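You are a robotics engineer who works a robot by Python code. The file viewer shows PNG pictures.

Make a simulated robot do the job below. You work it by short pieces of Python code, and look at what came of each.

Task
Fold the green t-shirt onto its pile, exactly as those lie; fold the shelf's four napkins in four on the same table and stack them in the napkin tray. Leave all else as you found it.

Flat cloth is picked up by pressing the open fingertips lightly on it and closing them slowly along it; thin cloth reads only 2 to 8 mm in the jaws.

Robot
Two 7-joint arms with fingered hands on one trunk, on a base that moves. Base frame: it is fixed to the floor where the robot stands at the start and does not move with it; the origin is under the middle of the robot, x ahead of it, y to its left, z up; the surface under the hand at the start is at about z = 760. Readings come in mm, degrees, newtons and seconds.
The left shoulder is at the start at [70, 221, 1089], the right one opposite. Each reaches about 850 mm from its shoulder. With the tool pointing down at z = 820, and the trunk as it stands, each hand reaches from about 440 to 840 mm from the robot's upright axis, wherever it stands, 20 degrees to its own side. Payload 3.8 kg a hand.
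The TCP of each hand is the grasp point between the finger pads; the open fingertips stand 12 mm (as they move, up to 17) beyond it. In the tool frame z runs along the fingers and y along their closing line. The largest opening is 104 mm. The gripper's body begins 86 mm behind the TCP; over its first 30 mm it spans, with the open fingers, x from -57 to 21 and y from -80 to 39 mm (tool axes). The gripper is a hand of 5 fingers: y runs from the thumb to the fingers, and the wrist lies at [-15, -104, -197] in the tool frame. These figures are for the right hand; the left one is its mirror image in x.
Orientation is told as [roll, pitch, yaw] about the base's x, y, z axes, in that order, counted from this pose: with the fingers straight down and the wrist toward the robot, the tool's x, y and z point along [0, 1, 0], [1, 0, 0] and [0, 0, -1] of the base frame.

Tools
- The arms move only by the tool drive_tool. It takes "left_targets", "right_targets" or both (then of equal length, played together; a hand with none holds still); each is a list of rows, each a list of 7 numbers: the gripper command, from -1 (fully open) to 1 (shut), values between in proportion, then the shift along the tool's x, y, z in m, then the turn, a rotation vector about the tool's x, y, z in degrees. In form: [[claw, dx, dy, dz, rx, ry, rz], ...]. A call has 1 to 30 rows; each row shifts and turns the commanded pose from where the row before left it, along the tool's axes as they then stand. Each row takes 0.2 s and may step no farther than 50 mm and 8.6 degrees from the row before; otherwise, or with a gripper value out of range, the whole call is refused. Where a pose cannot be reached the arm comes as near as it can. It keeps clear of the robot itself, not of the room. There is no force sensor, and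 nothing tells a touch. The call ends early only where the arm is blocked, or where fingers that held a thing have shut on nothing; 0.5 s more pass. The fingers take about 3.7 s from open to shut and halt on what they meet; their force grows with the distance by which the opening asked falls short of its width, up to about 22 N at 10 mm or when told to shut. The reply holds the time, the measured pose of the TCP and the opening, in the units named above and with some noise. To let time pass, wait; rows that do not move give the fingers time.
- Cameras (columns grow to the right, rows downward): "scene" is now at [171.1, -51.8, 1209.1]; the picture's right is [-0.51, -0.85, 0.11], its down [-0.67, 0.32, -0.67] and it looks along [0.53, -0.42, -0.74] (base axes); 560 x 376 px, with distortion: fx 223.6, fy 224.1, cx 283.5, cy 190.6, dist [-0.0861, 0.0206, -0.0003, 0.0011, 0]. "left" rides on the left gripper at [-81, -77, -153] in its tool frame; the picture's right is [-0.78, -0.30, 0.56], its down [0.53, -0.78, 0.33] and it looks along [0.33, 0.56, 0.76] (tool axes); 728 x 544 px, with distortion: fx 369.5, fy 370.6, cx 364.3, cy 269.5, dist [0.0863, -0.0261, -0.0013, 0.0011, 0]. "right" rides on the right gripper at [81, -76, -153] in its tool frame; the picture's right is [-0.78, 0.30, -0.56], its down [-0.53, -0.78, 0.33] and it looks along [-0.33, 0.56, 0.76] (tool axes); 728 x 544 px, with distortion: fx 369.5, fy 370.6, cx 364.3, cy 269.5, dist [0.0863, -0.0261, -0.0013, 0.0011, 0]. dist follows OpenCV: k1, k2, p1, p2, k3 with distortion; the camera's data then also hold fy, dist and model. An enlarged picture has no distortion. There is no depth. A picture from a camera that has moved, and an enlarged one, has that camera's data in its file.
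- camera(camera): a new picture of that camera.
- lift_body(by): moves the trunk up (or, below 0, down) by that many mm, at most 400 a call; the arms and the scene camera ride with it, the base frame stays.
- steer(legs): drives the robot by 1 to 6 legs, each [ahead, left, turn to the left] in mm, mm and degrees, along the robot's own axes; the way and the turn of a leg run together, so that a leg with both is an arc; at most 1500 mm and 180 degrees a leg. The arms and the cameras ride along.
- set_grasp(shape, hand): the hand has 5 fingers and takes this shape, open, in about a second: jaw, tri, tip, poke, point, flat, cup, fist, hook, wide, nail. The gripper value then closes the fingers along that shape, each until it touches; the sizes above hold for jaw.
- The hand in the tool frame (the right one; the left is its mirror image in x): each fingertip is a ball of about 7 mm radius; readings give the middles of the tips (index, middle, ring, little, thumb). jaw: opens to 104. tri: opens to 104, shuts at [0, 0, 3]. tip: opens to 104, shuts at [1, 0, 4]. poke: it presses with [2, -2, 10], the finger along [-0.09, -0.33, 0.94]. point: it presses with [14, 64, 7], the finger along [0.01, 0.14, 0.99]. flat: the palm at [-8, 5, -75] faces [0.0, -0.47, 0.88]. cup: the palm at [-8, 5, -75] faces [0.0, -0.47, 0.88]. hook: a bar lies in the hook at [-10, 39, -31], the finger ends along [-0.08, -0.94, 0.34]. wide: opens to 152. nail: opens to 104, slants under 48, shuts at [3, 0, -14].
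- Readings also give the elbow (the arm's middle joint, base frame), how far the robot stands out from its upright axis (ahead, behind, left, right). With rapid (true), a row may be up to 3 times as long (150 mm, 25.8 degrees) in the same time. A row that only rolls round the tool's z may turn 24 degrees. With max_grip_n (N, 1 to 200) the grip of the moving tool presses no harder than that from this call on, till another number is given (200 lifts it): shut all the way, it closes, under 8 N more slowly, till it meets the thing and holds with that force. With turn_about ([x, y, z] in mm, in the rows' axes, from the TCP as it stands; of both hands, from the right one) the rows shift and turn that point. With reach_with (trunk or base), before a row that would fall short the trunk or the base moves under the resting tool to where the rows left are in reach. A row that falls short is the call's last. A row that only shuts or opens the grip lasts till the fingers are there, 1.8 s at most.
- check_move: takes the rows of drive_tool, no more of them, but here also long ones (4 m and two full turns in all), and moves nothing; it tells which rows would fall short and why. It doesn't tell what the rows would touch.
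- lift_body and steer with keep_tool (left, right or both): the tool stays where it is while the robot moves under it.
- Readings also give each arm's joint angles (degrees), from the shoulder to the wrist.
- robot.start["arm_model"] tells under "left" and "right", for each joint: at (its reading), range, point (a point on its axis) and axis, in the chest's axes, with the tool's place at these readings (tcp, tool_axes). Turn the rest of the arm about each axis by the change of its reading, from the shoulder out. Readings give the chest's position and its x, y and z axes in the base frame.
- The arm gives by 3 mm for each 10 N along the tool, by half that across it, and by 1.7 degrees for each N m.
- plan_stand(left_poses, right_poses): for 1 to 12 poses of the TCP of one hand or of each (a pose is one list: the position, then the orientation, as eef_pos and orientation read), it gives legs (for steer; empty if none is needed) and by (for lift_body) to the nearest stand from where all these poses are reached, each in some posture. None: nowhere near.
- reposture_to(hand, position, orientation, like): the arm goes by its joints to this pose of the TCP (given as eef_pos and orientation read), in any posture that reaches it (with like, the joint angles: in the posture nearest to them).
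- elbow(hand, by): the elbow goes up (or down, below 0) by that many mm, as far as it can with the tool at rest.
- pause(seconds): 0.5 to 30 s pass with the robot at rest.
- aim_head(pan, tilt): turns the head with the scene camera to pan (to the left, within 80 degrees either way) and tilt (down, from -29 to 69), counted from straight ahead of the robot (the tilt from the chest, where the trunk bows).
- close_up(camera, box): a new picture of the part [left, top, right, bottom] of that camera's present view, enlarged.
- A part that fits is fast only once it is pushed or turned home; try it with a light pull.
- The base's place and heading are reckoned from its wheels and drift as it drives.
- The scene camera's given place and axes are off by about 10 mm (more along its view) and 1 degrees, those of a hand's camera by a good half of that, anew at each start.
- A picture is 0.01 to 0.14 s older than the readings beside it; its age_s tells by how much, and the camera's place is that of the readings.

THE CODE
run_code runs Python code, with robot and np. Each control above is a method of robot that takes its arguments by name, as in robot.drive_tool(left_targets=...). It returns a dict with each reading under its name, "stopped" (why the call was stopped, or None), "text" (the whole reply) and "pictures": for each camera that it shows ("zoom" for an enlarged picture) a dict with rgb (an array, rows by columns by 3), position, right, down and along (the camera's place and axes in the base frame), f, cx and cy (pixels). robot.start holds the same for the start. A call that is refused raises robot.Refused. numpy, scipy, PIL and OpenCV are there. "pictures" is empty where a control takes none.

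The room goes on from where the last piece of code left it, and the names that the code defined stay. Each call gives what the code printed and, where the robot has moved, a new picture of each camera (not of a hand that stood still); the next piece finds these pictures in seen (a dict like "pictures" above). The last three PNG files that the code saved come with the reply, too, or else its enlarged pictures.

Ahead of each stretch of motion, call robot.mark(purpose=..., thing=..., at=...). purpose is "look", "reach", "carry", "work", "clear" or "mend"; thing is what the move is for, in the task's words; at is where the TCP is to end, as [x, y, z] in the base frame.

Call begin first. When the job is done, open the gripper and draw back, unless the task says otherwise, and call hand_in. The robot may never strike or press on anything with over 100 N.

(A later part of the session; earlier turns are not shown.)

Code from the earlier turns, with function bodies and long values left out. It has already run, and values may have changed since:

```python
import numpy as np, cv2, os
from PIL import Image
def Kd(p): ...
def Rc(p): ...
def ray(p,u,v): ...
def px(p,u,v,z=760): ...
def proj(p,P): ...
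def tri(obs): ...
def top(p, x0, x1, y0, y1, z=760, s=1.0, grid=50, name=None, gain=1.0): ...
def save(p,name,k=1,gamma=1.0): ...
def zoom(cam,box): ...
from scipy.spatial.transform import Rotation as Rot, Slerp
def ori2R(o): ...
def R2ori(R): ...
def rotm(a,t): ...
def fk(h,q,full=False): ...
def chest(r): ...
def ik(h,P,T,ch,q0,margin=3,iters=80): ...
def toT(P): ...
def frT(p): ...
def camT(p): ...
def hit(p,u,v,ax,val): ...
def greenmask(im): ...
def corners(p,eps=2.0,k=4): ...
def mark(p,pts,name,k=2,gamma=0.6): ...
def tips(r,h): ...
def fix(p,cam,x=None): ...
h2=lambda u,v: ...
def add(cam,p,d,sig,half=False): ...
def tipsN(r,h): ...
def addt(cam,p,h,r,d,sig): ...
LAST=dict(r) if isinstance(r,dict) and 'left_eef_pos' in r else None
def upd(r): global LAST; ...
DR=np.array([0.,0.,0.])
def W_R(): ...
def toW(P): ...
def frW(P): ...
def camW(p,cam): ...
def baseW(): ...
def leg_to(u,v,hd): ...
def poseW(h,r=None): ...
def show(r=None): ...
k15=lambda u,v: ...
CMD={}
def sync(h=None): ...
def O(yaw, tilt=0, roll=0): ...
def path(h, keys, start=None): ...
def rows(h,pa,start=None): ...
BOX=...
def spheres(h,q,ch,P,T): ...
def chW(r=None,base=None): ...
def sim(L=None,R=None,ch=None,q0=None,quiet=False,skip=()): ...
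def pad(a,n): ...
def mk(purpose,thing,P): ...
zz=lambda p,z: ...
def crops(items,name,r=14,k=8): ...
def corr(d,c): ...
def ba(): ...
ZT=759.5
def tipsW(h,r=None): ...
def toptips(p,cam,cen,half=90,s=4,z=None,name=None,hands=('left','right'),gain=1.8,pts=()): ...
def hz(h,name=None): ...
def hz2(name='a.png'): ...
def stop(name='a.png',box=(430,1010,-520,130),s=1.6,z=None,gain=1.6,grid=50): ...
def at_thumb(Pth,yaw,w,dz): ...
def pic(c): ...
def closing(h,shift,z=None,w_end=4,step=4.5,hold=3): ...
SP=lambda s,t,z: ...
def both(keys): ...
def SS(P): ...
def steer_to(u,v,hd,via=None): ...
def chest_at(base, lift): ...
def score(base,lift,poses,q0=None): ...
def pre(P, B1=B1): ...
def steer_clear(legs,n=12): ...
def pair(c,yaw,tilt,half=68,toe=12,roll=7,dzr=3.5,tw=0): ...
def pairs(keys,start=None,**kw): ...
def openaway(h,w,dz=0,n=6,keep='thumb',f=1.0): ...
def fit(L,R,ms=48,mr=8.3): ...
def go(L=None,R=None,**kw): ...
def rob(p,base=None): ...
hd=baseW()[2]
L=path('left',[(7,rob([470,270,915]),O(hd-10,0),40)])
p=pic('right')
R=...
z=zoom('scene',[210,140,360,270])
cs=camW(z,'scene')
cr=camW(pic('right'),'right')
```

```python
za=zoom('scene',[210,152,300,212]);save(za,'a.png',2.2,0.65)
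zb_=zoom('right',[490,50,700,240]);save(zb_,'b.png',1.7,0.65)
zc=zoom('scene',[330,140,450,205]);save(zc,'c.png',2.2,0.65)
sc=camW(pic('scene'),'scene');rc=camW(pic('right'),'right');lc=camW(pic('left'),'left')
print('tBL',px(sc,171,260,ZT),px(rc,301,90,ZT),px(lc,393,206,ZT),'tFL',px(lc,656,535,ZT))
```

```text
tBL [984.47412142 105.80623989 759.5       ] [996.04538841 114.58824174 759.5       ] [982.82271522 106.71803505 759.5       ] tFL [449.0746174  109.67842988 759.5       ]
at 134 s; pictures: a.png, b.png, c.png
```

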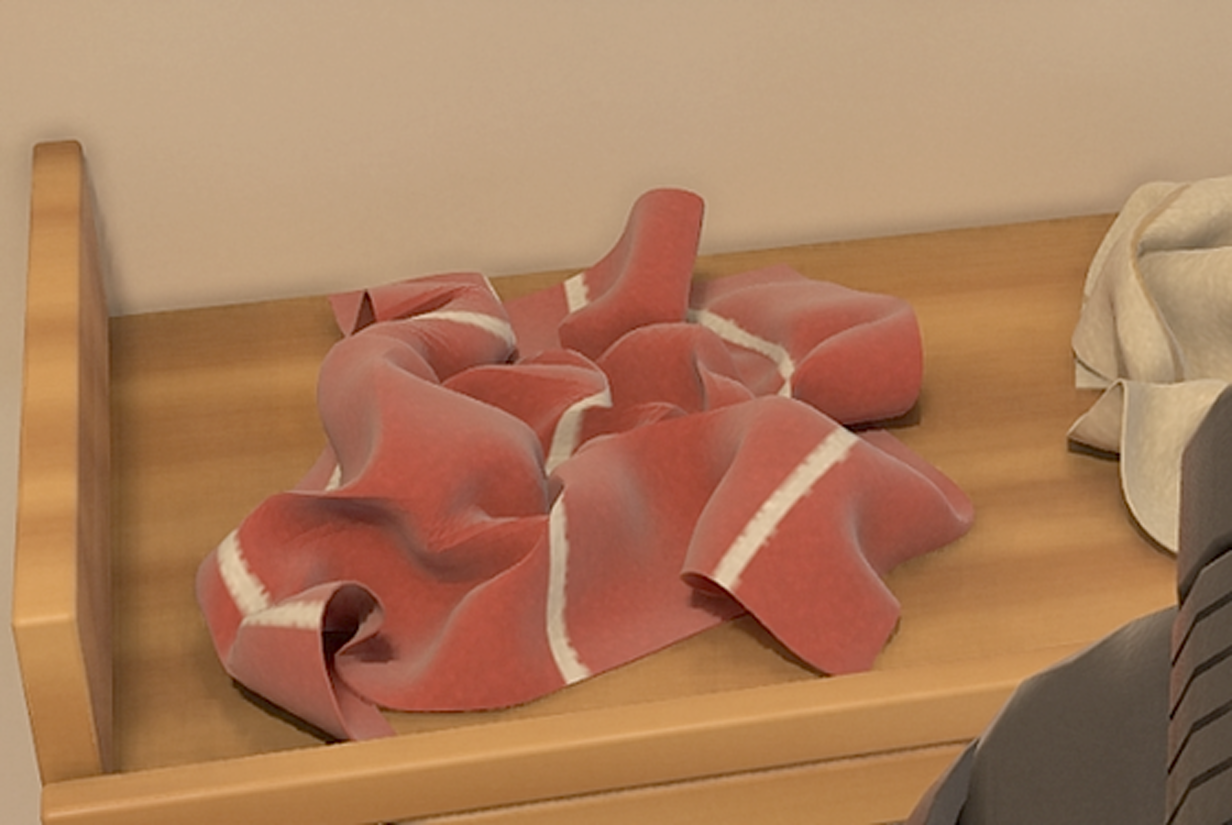

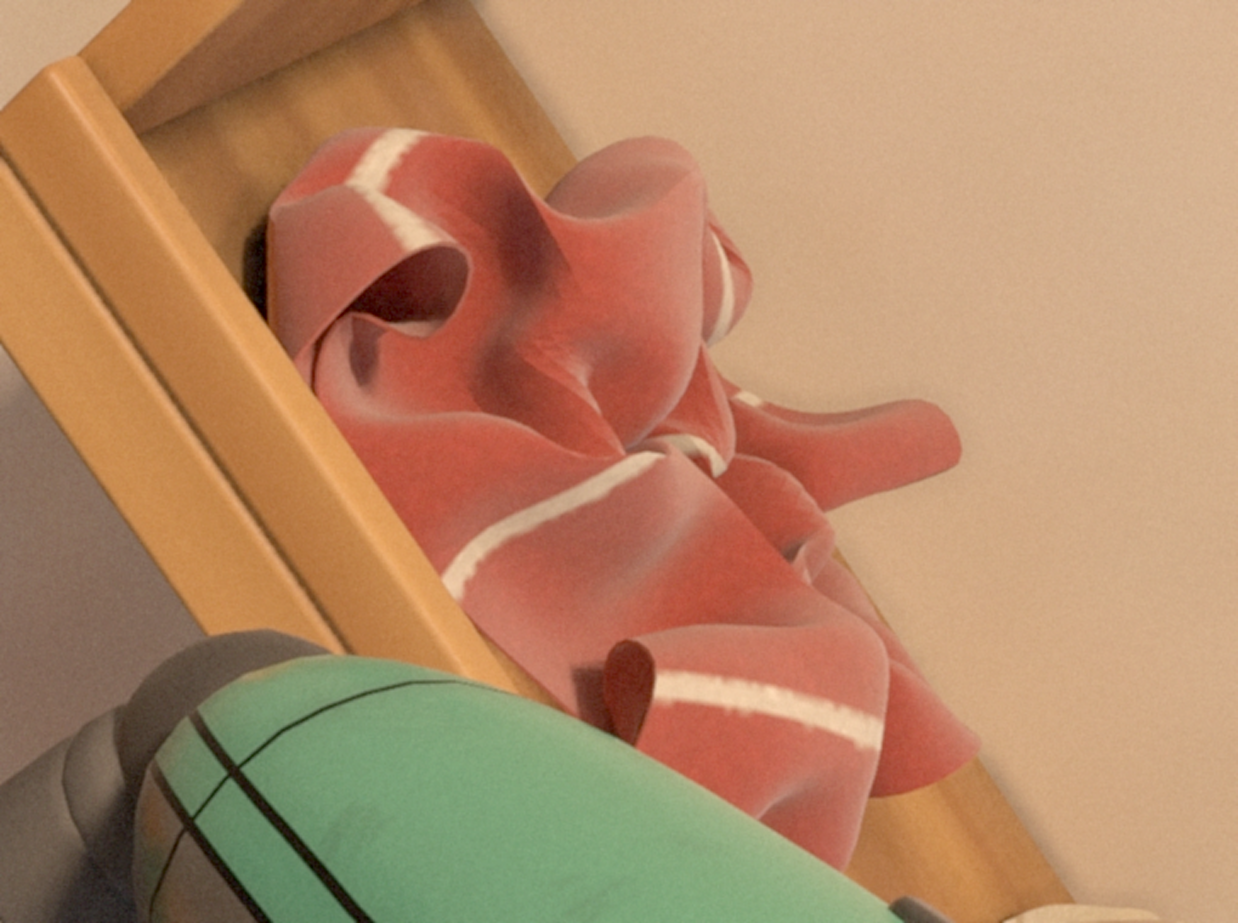

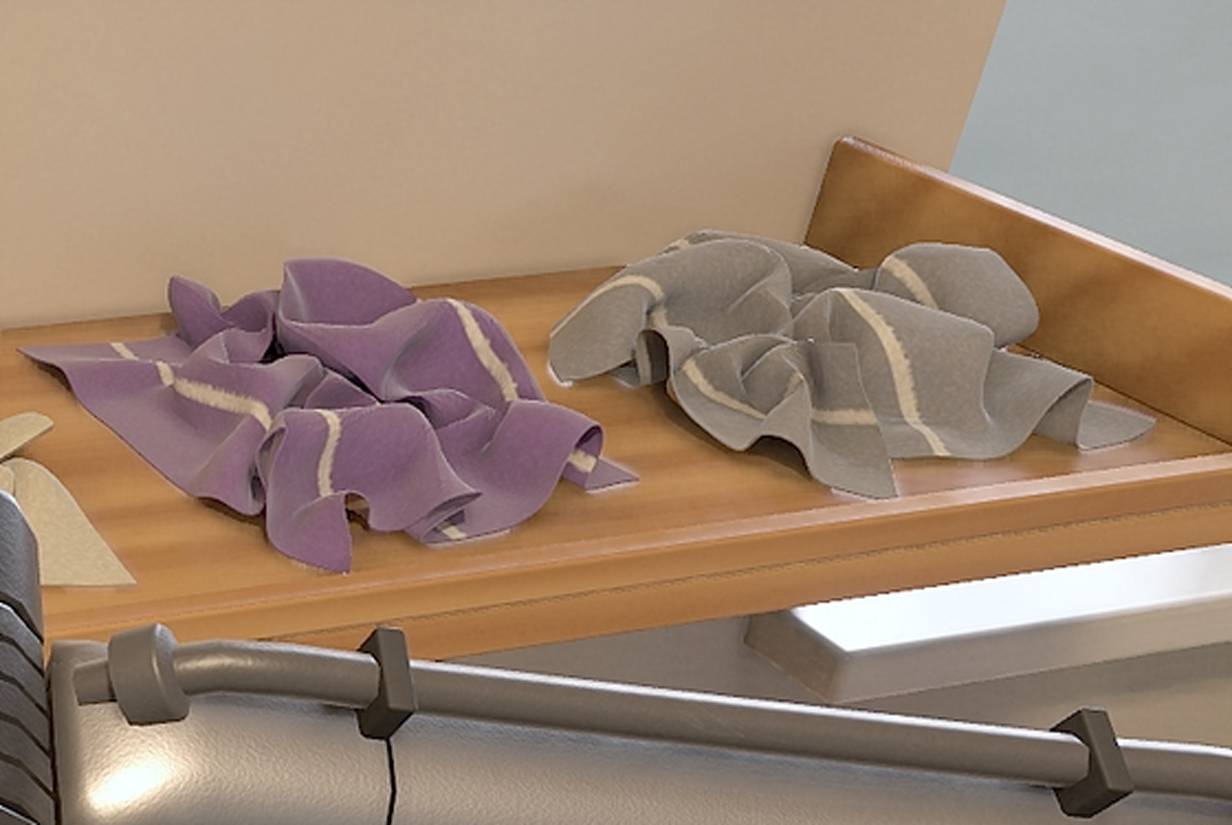

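```python
def redrift(du,dv,dh=0):
    DR[0]+=du;DR[1]+=dv;DR[2]+=dh;sync()
redrift(2,6)
ca=camW(za,'scene');cb=camW(zb_,'right')
A_=lambda u,v:(u/2.2,v/2.2);B_=lambda u,v:(u/1.7,v/1.7)
for nm,a,b in (('stripe mid front',(577,680),(451,596)),('stripe R',(726,585),(655,686)),('stripe L',(326,616),(412,248)),('lip L top',(43,787),(52,66)),('peak',(668,190),(950,425))):
    print(nm,tri([(ca,*A_(*a)),(cb,*B_(*b))]))
for nm,uv in (('back edge',(200,308)),('back edge',(1050,219)),('side foot',(112,770))): print(nm,hit(ca,*A_(*uv),0,998),hit(ca,*A_(*uv),2,1115))
top(ca,740,1010,-420,-110,z=1117,s=3.5,name='a.png',gain=1.5,grid=20)
```

```text
stripe mid front (array([ 772.6, -223. , 1131.9]), [1.6, 1.6])
stripe R (array([ 779.7, -254.5, 1146.2]), [2.8, 2.8])
stripe L (array([ 766.6, -174.3, 1157.6]), [2.3, 2.3])
lip L top (array([ 750.6, -119.4, 1137.1]), [1.5, 1.5])
peak (array([ 931.1, -269.3, 1167.8]), [2.2, 2.2])
back edge [ 998. -156. 1117.] [1003. -156. 1115.]
back edge [ 998. -388. 1117.] [1002. -389. 1115.]
side foot [ 998. -114.  977.] [ 788. -131. 1115.]
at 134 s; pictures: a.png
```

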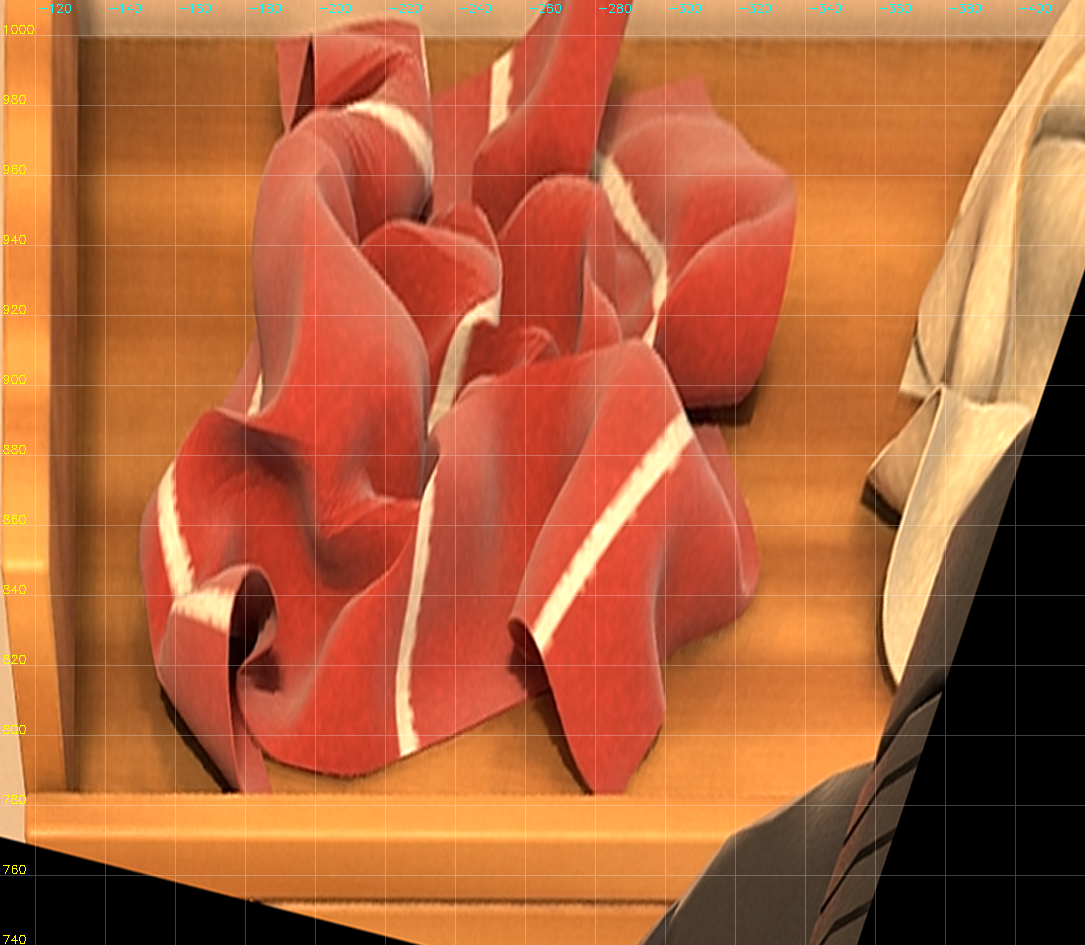

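```python
ZS=1118
BOX['shelf']=([748,-995,1097],[1005,-120,ZS]);BOX['lip']=([746,-995,1097],[758,-120,1136]);BOX['sideL']=([756,-137,1097],[1005,-119,1168])
CMD['left'][2]=39;CMD['right'][2]=4
L=path('left',[(5,[660,-20,1215],O(-25,0,-5),30),(5,[752,-160,1205],O(-30,-5,-8),30)])
R=path('right',[(5,[640,-290,1205],O(28,0,5),28),(5,[752,-305,1200],O(30,-5,8),30)])
sim(L,R);r=go(L,R,check=True)
if r['text'].startswith('every row'):
    mk('reach','red napkin',[790,-282,1130]);go(L,R)
    zl1=zoom('left',[270,200,560,430]);zr1=zoom('right',[170,200,460,430]);save(zl1,'a.png',1.6,0.65);save(zr1,'b.png',1.6,0.65)
```

```text
ik {'left': (np.float64(0.2), 9), 'right': (np.float64(0.1), 9)} near {} {'left': [80, 5, -45, 54, 55, -84, 9], 'right': [89, 34, -69, 64, 87, -75, 1]}
every row is in reach
left fingertips at the last pose, as now bent (base frame): [[678.0, -409.0, 1200.0], [690.0, -397.0, 1198.0], [704.0, -386.0, 1199.0], [717.0, -378.0, 1209.0], [645.0, -364.0, 1205.0]]
right fingertips at the last pose, as now bent (base frame): [[629.0, -515.0, 1197.0], [632.0, -531.0, 1195.0], [637.0, -547.0, 1197.0], [644.0, -563.0, 1206.0], [612.0, -525.0, 1200.0]]
left at [ 752.1 -160.2 1205.6] off [ 0.1 -0.2  0.6] 0.1 w 30.4
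right at [ 753.1 -304.4 1201.4] off [1.1 0.6 1.4] 0.4 w 28.2
at 138 s; pictures: scene, right, left, a.png, b.png
```

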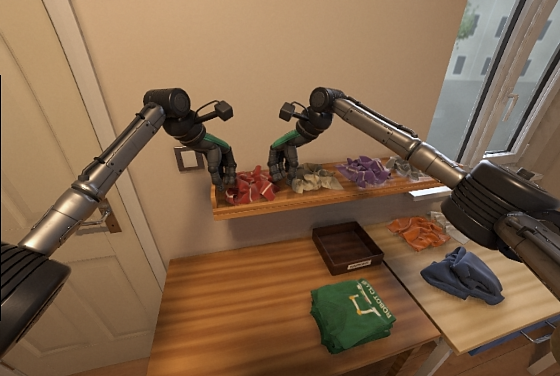

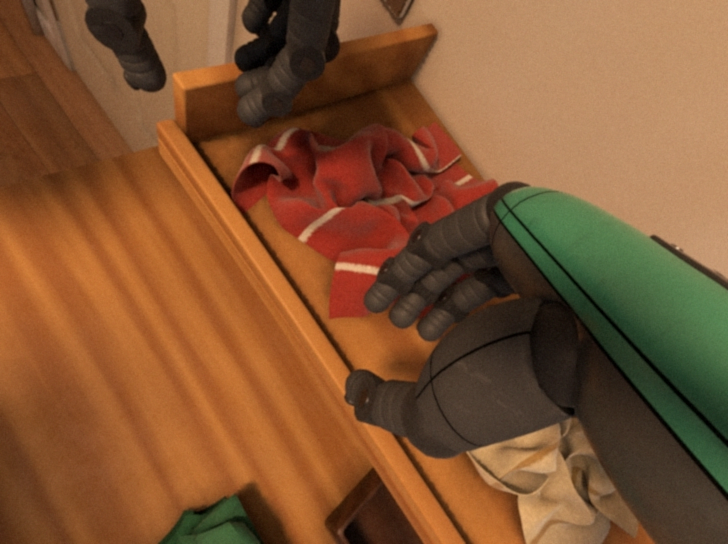

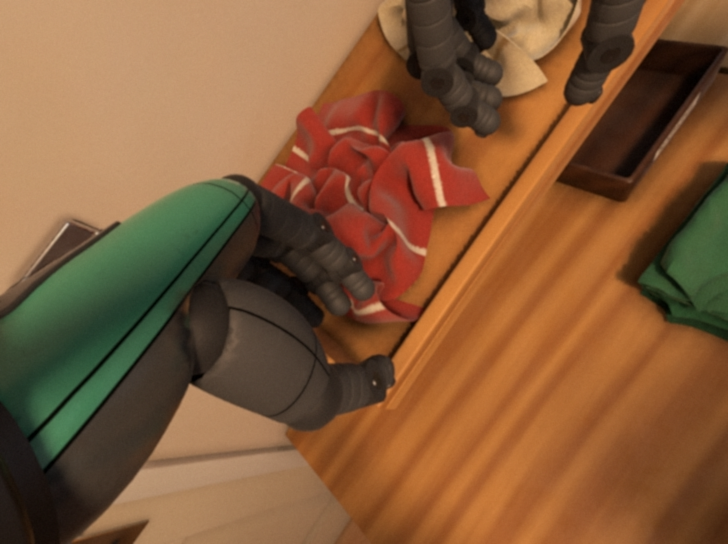

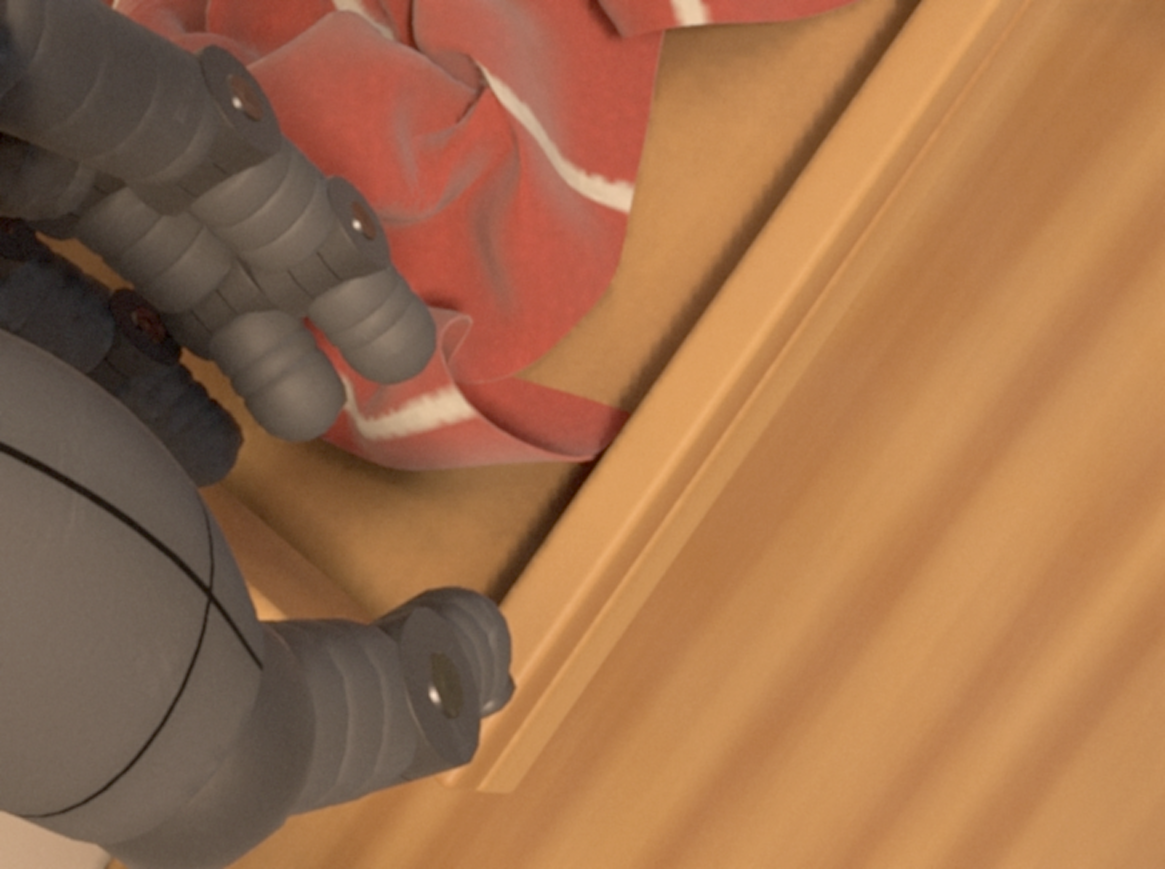

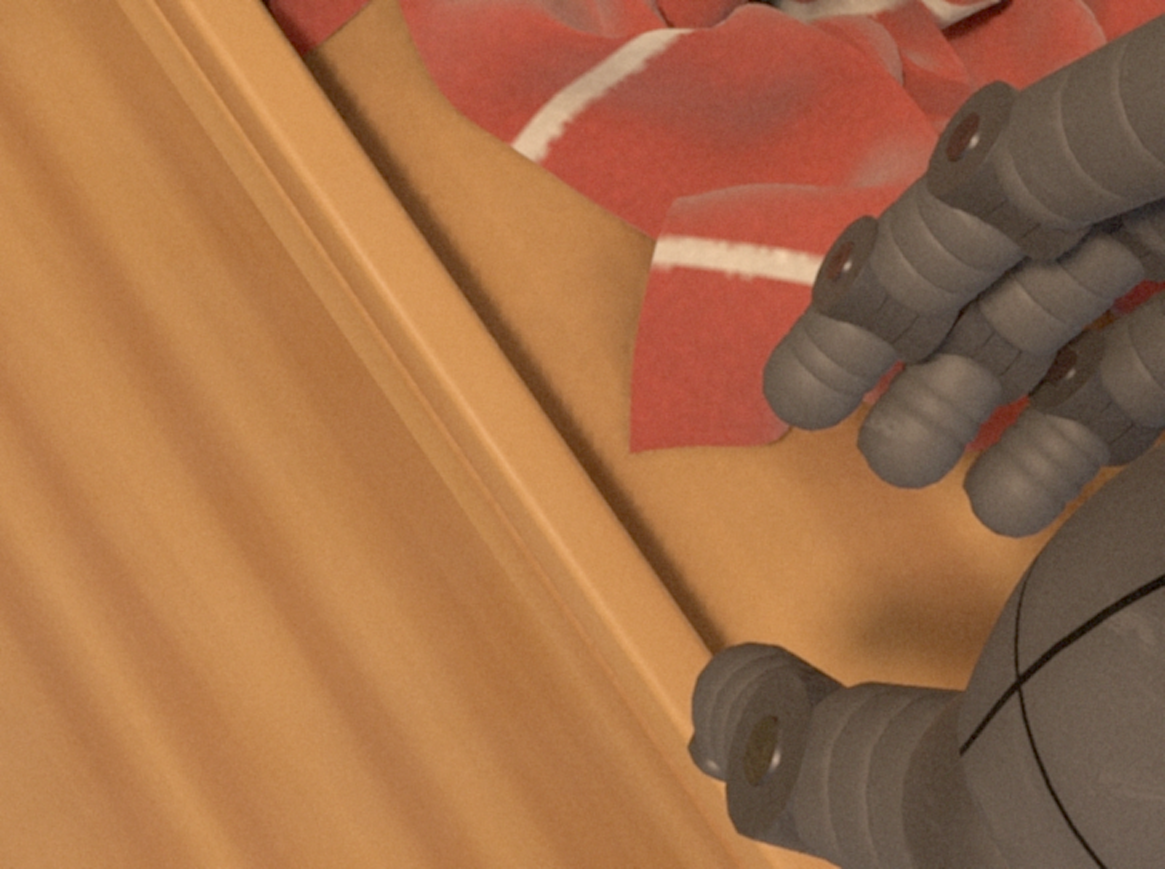

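```python
zl2=zoom('left',[340,160,520,340]);zr2=zoom('right',[200,120,400,330]);save(zl2,'a.png',1.5,0.65);save(zr2,'b.png',1.5,0.65)
cl=camW(zl2,'left');cr=camW(zr2,'right');fl=camW(pic('left'),'left');fr=camW(pic('right'),'right')
print('tipR',tri([(fl,488,199),(fr,331,318)]),'mid stripe',tri([(fl,425,252),(fr,301,239)]),'stripe R',tri([(fl,442,206),(fr,335,266)]))
Image.fromarray(np.hstack([top(c,735,855,-320,-130,z=1120,s=3.8,gain=1.5,grid=20) for c in (fl,fr)])).save('c.png')
```

```text
tipR (array([ 775.5, -282.1, 1117.9]), [1.3, 1.3]) mid stripe (array([ 788.6, -224.2, 1124.4]), [0.7, 0.7]) stripe R (array([ 790.3, -255.2, 1140.3]), [0.5, 0.5])
at 138 s; pictures: a.png, b.png, c.png
```

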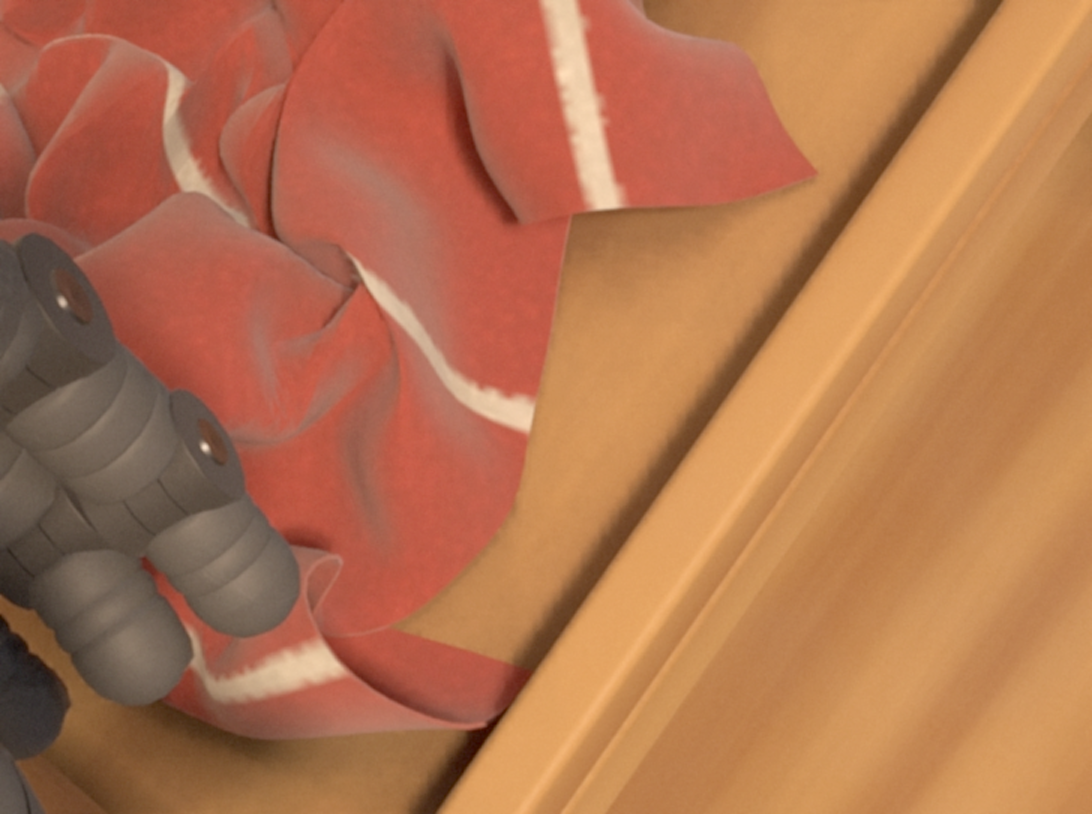

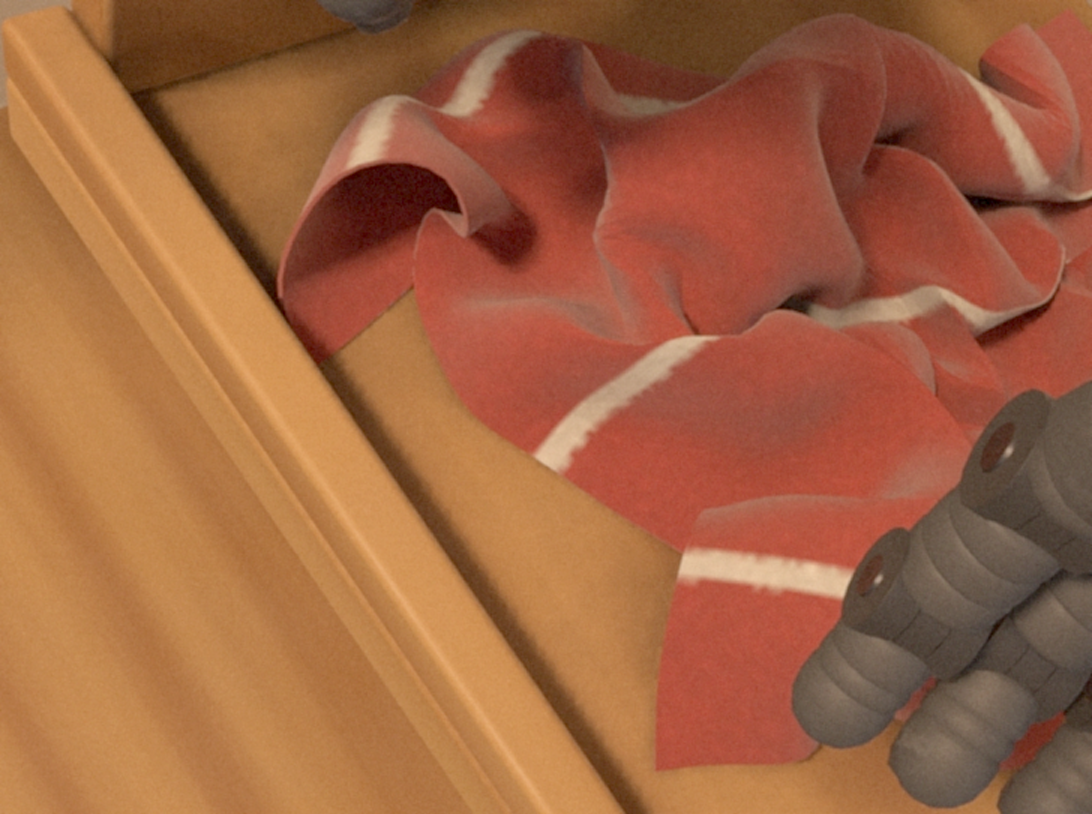

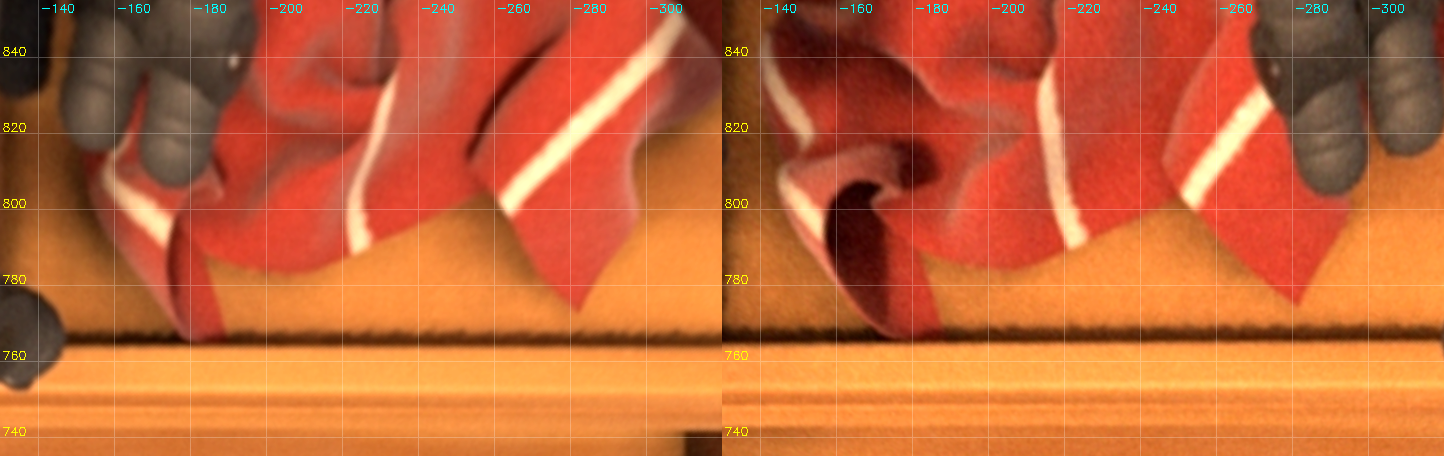

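```python
zs=zoom('scene',[255,125,325,195]);zl3=zoom('left',[390,0,660,150])
PR,TR_=poseW('right')
def markW(p,cam,pts,name,k=2):
    c=camW(p,cam);im=(255*(p['rgb']/255.)**0.55).astype(np.uint8);im=cv2.resize(im,None,fx=k,fy=k,interpolation=cv2.INTER_CUBIC)
    for u,v in proj(c,pts): cv2.circle(im,(int((u+.5)*k),int((v+.5)*k)),4,(255,255,0),1)
    Image.fromarray(im).save(name)
grid=[PR+TR_@np.array([0,y,z]) for y in (-60,-40,-20,0,20,40,60) for z in (3,-17,-37,-57)]
markW(zl3,'left',grid,'a.png',k=2)
```

```text
at 138 s; pictures: a.png
```

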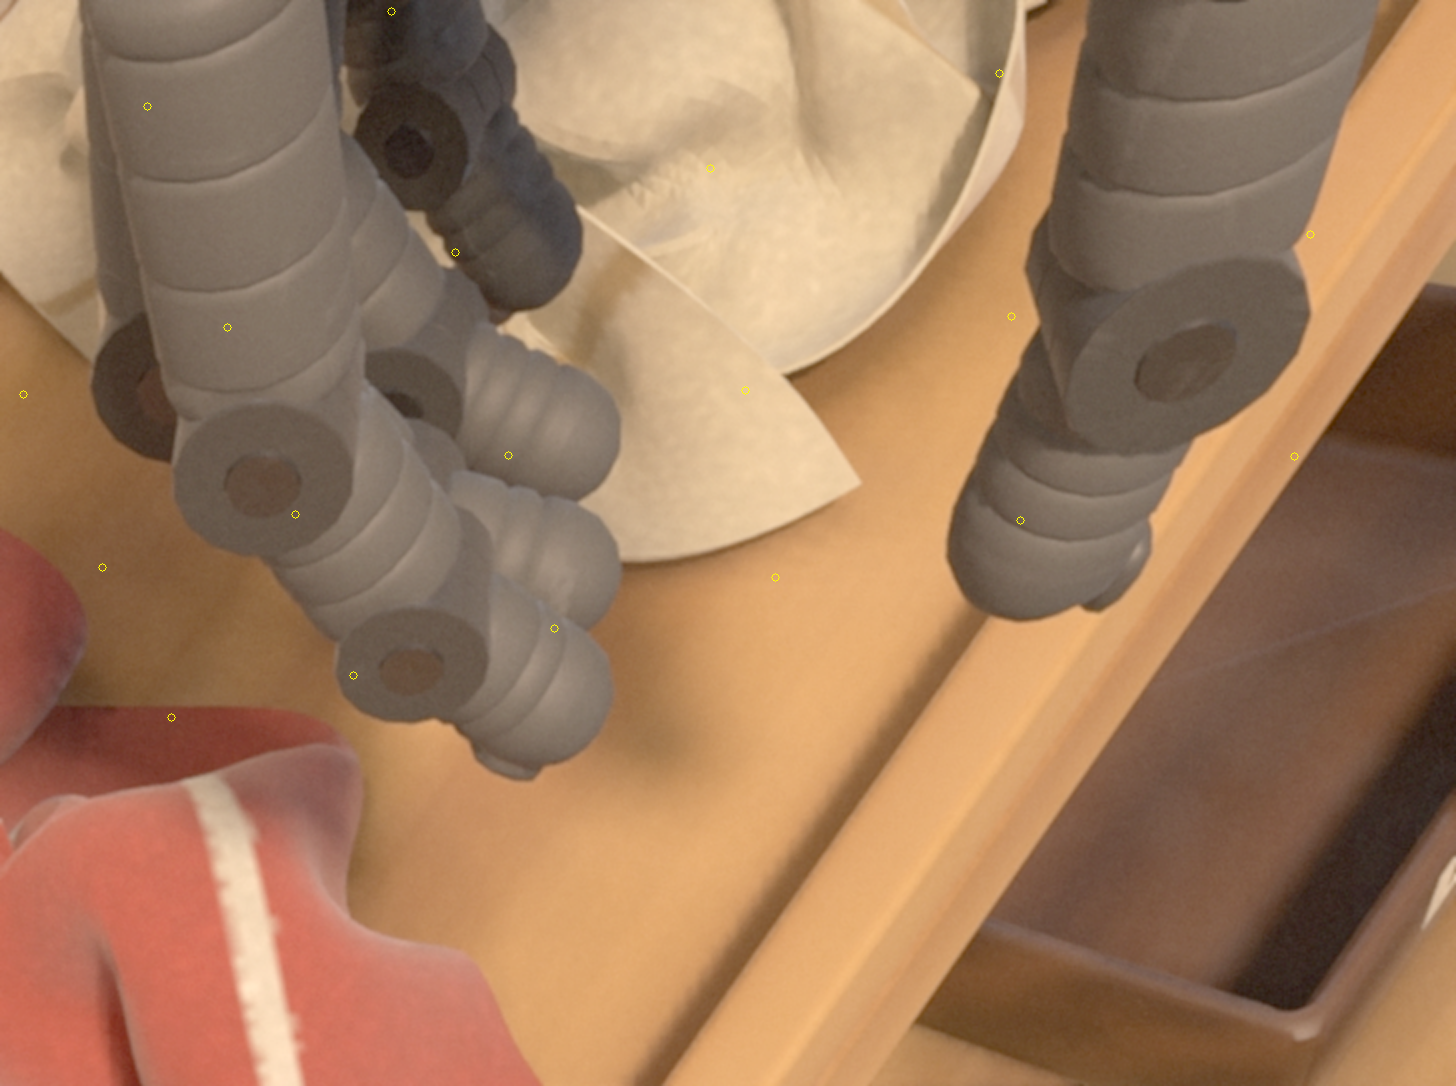

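```python
T=O(16,1,0);gR=np.array([784,-282,0])+T[:,1]*17.5
R=path('right',[(4,zz(gR,1165),T,20),(4,zz(gR,1127.5),None,20)])
L=path('left',[(6,[735,-120,1215],O(-32,-3,-8),30)])
sim(L,R);go(L,R);hz('right','a.png');print(tipsW('right').round(1))
```

```text
ik {'left': (np.float64(0.1), 7), 'right': (np.float64(0.1), 4)} near {('right', 'lip'): (25, 7, 'hand4')} {'left': [75, 12, -41, 67, 57, -87, 9], 'right': [84, 29, -77, 64, 68, -61, 21]}
left at [ 734.7 -119.6 1216.3] off [-0.3  0.4  1.3] 0.2 w 30.4
right at [ 801.3 -276.7 1135.6] off [0.5 0.4 8.1] 0.6 w 19.2
[[ 817.  -266.4 1132.3]
 [ 820.6 -282.4 1132.5]
 [ 826.6 -297.  1136.4]
 [ 832.  -312.9 1148.5]
 [ 786.1 -281.7 1131.3]]
at 140 s; pictures: scene, right, left, a.png
```

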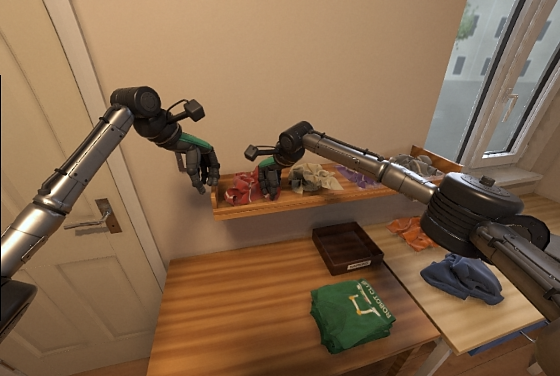

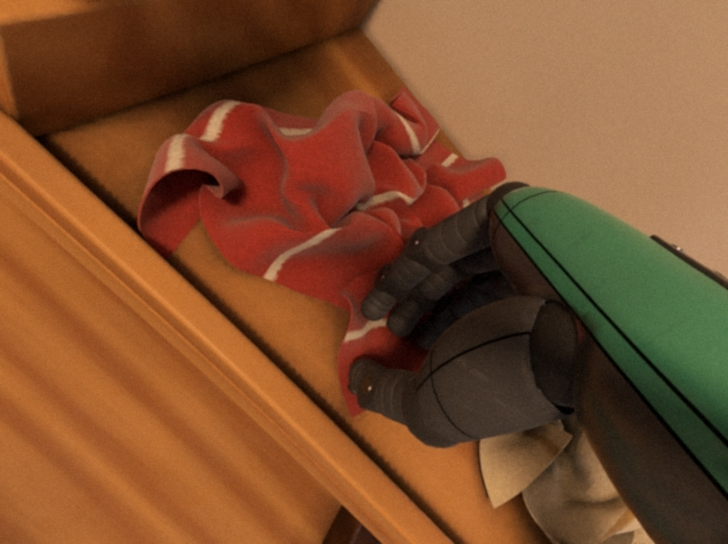

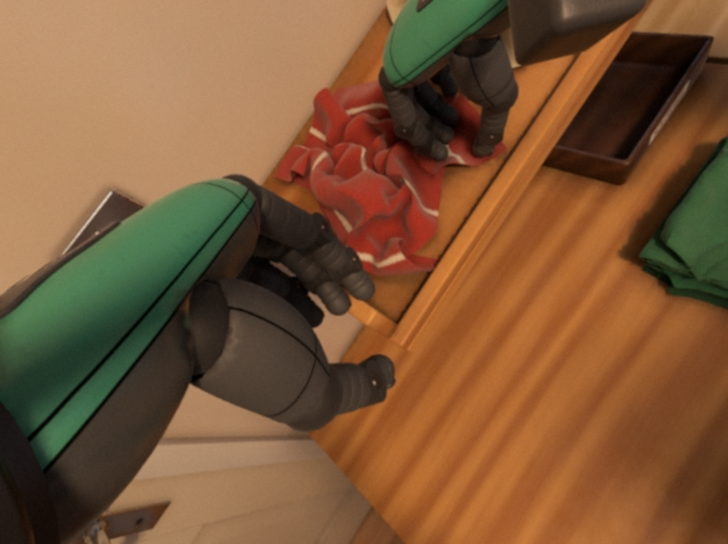

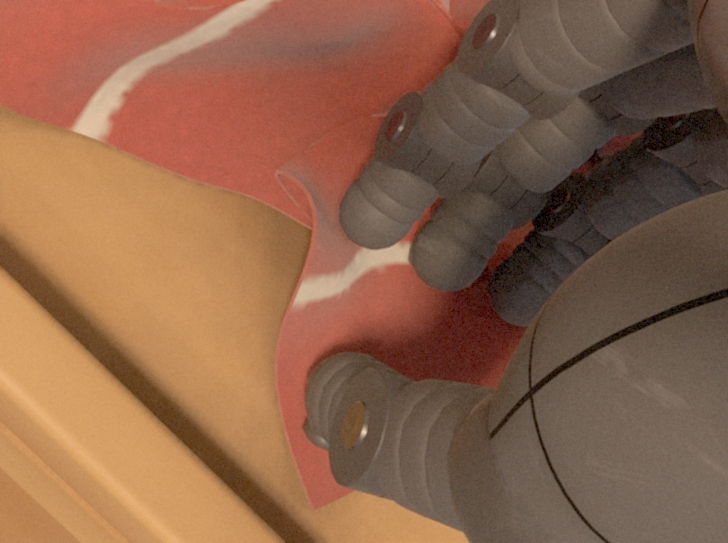

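```python
T=CMD['right'][1]
R=path('right',[(1,zz(CMD['right'][0],1132.8),None,None)]);CMDs=CMD['right'];CMD['right']=R[-1];R+=closing('right',T[:,1]*[1,1,0]*6,1132.8);CMD['right']=CMDs
mk('carry','red napkin',[700,-330,1300]);go(None,R);hz('right','a.png');print(tipsW('right').round(1))
```

```text
STOPPED: stopped in row 8 (right hand): the held thing left the tool; the commanded pose is now the measured one
right at [ 807.5 -274.8 1134.9] off [0.9 0.7 2.1] 0.6 w 0.0
time_s: 143.2
left_eef_pos: [662.1, -341.8, 1215.1]
left_orientation: [-8.0, 3.3, -49.5]
left_width: 30.4
left_shape: jaw
left_fingertips: [[-5.5, 21.9, 4.6], [11.7, 22.5, 4.4], [27.9, 22.3, -0.5], [42.8, 25.4, -12.4], [0.3, -22.6, 3.7]]
left_joint angles: [75.3, 12.1, -41.0, 66.2, 56.3, -87.4, 8.3]
left_elbow: [445.0, -24.3, 1257.0]
right_eef_pos: [682.9, -511.2, 1134.9]
right_orientation: [-0.3, -1.3, -1.2]
right_width: 0.0
right_shape: jaw
right_fingertips: [[6.6, 4.4, 4.9], [-13.1, 1.1, 3.7], [-27.5, 0.0, 0.7], [-42.2, 2.6, -11.9], [-1.9, 2.3, 2.4]]
right_joint angles: [85.3, 27.2, -76.6, 62.0, 68.2, -60.8, 19.5]
right_elbow: [252.0, -584.1, 1294.0]
right joints allow a turn about the tool's z of: [80.0, -40.0]
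trunk travel left (down, up): [-384.0, 72.0]
robot x, y, heading: [75.9, -183.3, -17.8]
stands out: [720.0, 350.0, 360.0, 400.0]
chest position: [55.2, -175.8, 1314.0]
chest axes: [[0.9523, -0.3048, -0.0153], [0.3049, 0.9524, 0.0], [0.0146, -0.0046, 0.9999]]
head pan, tilt: [-15.0, 30.1]
stopped in row 8 (right hand): the held thing left the tool; the commanded pose is now the measured one
Traceback (most recent call last):
  File "code73", line 4, in <module>
    mk('carry','red napkin',[700,-330,1300]);go(None,R);hz('right','a.png');print(tipsW('right').round(1))
                                             ~~^^^^^^^^
  File "code62", line 17, in go
    return _go(L,R,**kw)
  File "code15", line 90, in go
    print(r['text']);sync();raise RuntimeError('stopped')
                            ^^^^^^^^^^^^^^^^^^^^^^^^^^^^^
RuntimeError: stopped
at 143 s; pictures: scene, right
```

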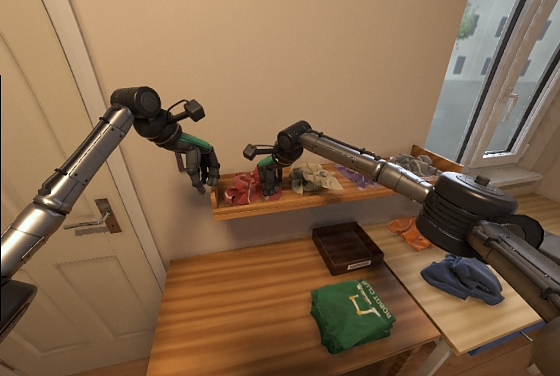

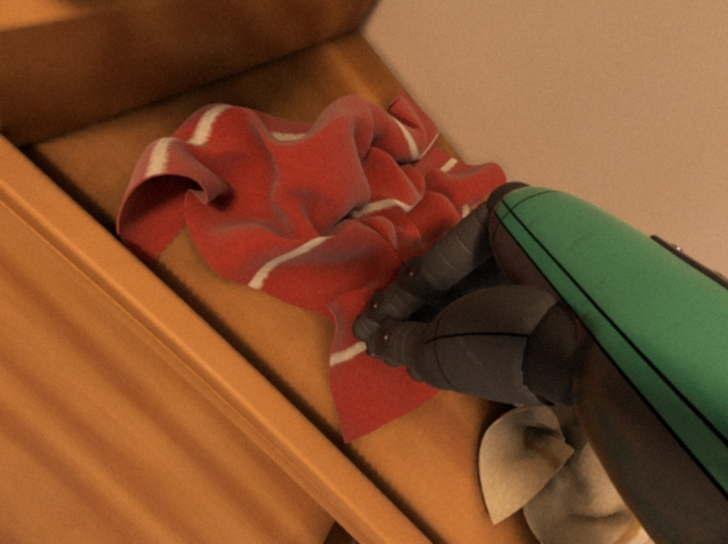

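```python
fl=camW(pic('left'),'left');fr=camW(pic('right'),'right')
zl2=zoom('left',[400,90,540,195]);save(zl2,'a.png',1.5,0.65);hz('right','b.png')
Image.fromarray(np.hstack([top(c,735,855,-340,-150,z=1119,s=3.8,gain=1.5,grid=20) for c in (fl,fr)])).save('c.png')
```

```text
at 146 s; pictures: a.png, b.png, c.png
```

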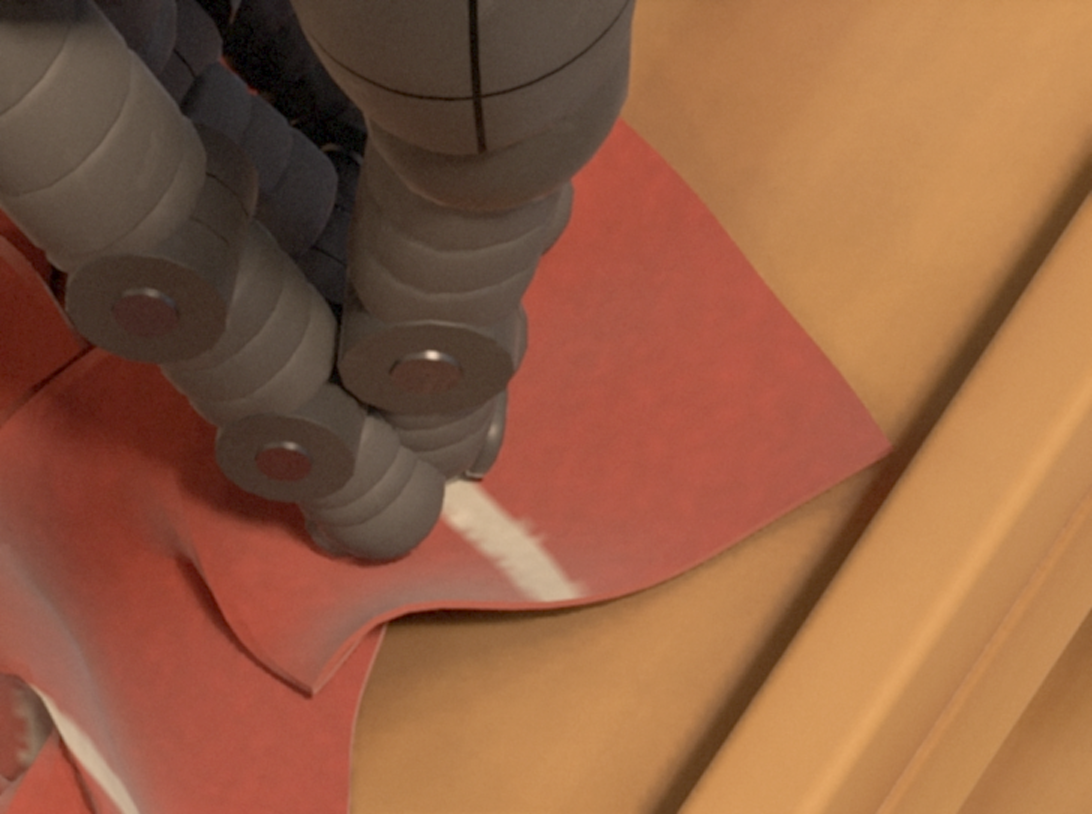

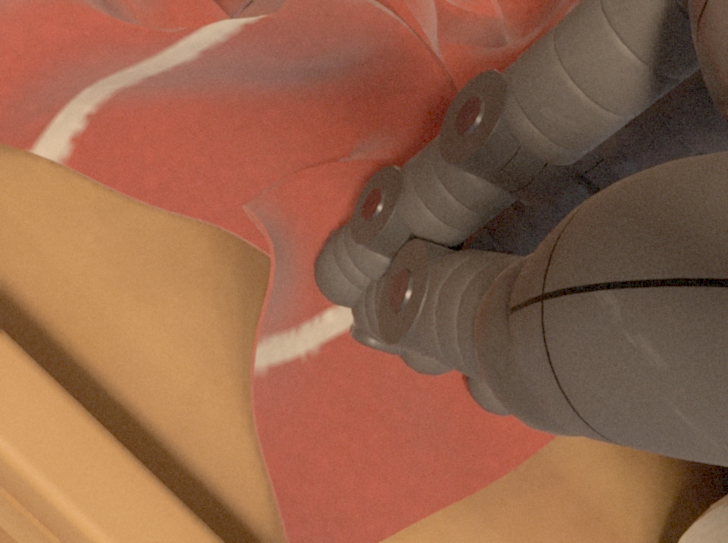

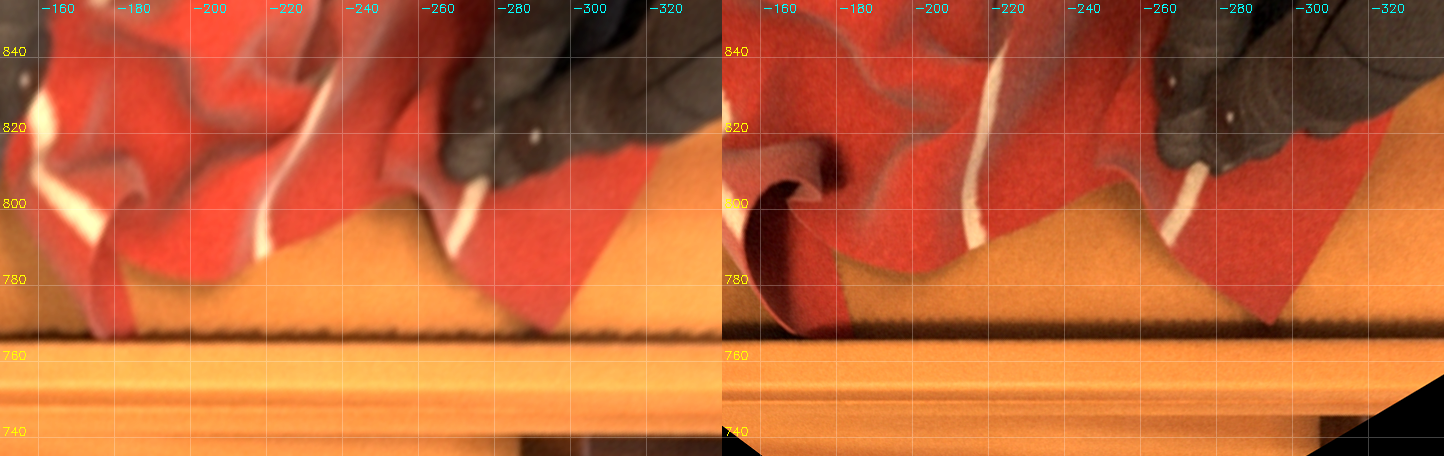

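```python
P=CMD['right'][0].copy();CMD['right'][2]=0
T=O(2,4,0);gR=np.array([789,-294.5,0])+T[:,1]*[1,1,0]*17.5
R=path('right',[(1,P+[0,0,-2],None,0),(3,P+[14,0,-2],None,0)]);R+=path('right',[(2,P+[14,0,12],None,8),(4,zz(gR,1146),T,20),(3,zz(gR,1130.5),None,20)],start=R[-1])
mk('mend','red napkin',zz(gR,1131));go(None,R);hz('right','a.png');print(tipsW('right').round(1),LAST['right_fingertips'])
zl2=zoom('left',[400,90,540,195]);save(zl2,'b.png',1.5,0.65)
```

```text
right at [ 805.4 -294.2 1135.9] off [-1.1 -0.3  5.4] 0.1 w 20.0
[[ 822.6 -287.4 1132.6]
 [ 822.9 -303.9 1133.4]
 [ 825.3 -321.6 1136.9]
 [ 825.8 -336.8 1149.7]
 [ 789.6 -296.1 1132.2]] [[6.2, 17.2, 4.5], [-10.3, 17.0, 3.7], [-28.0, 19.0, 0.3], [-43.3, 19.8, -12.5], [-1.3, -16.1, 2.6]]
at 150 s; pictures: scene, right, a.png, b.png
```

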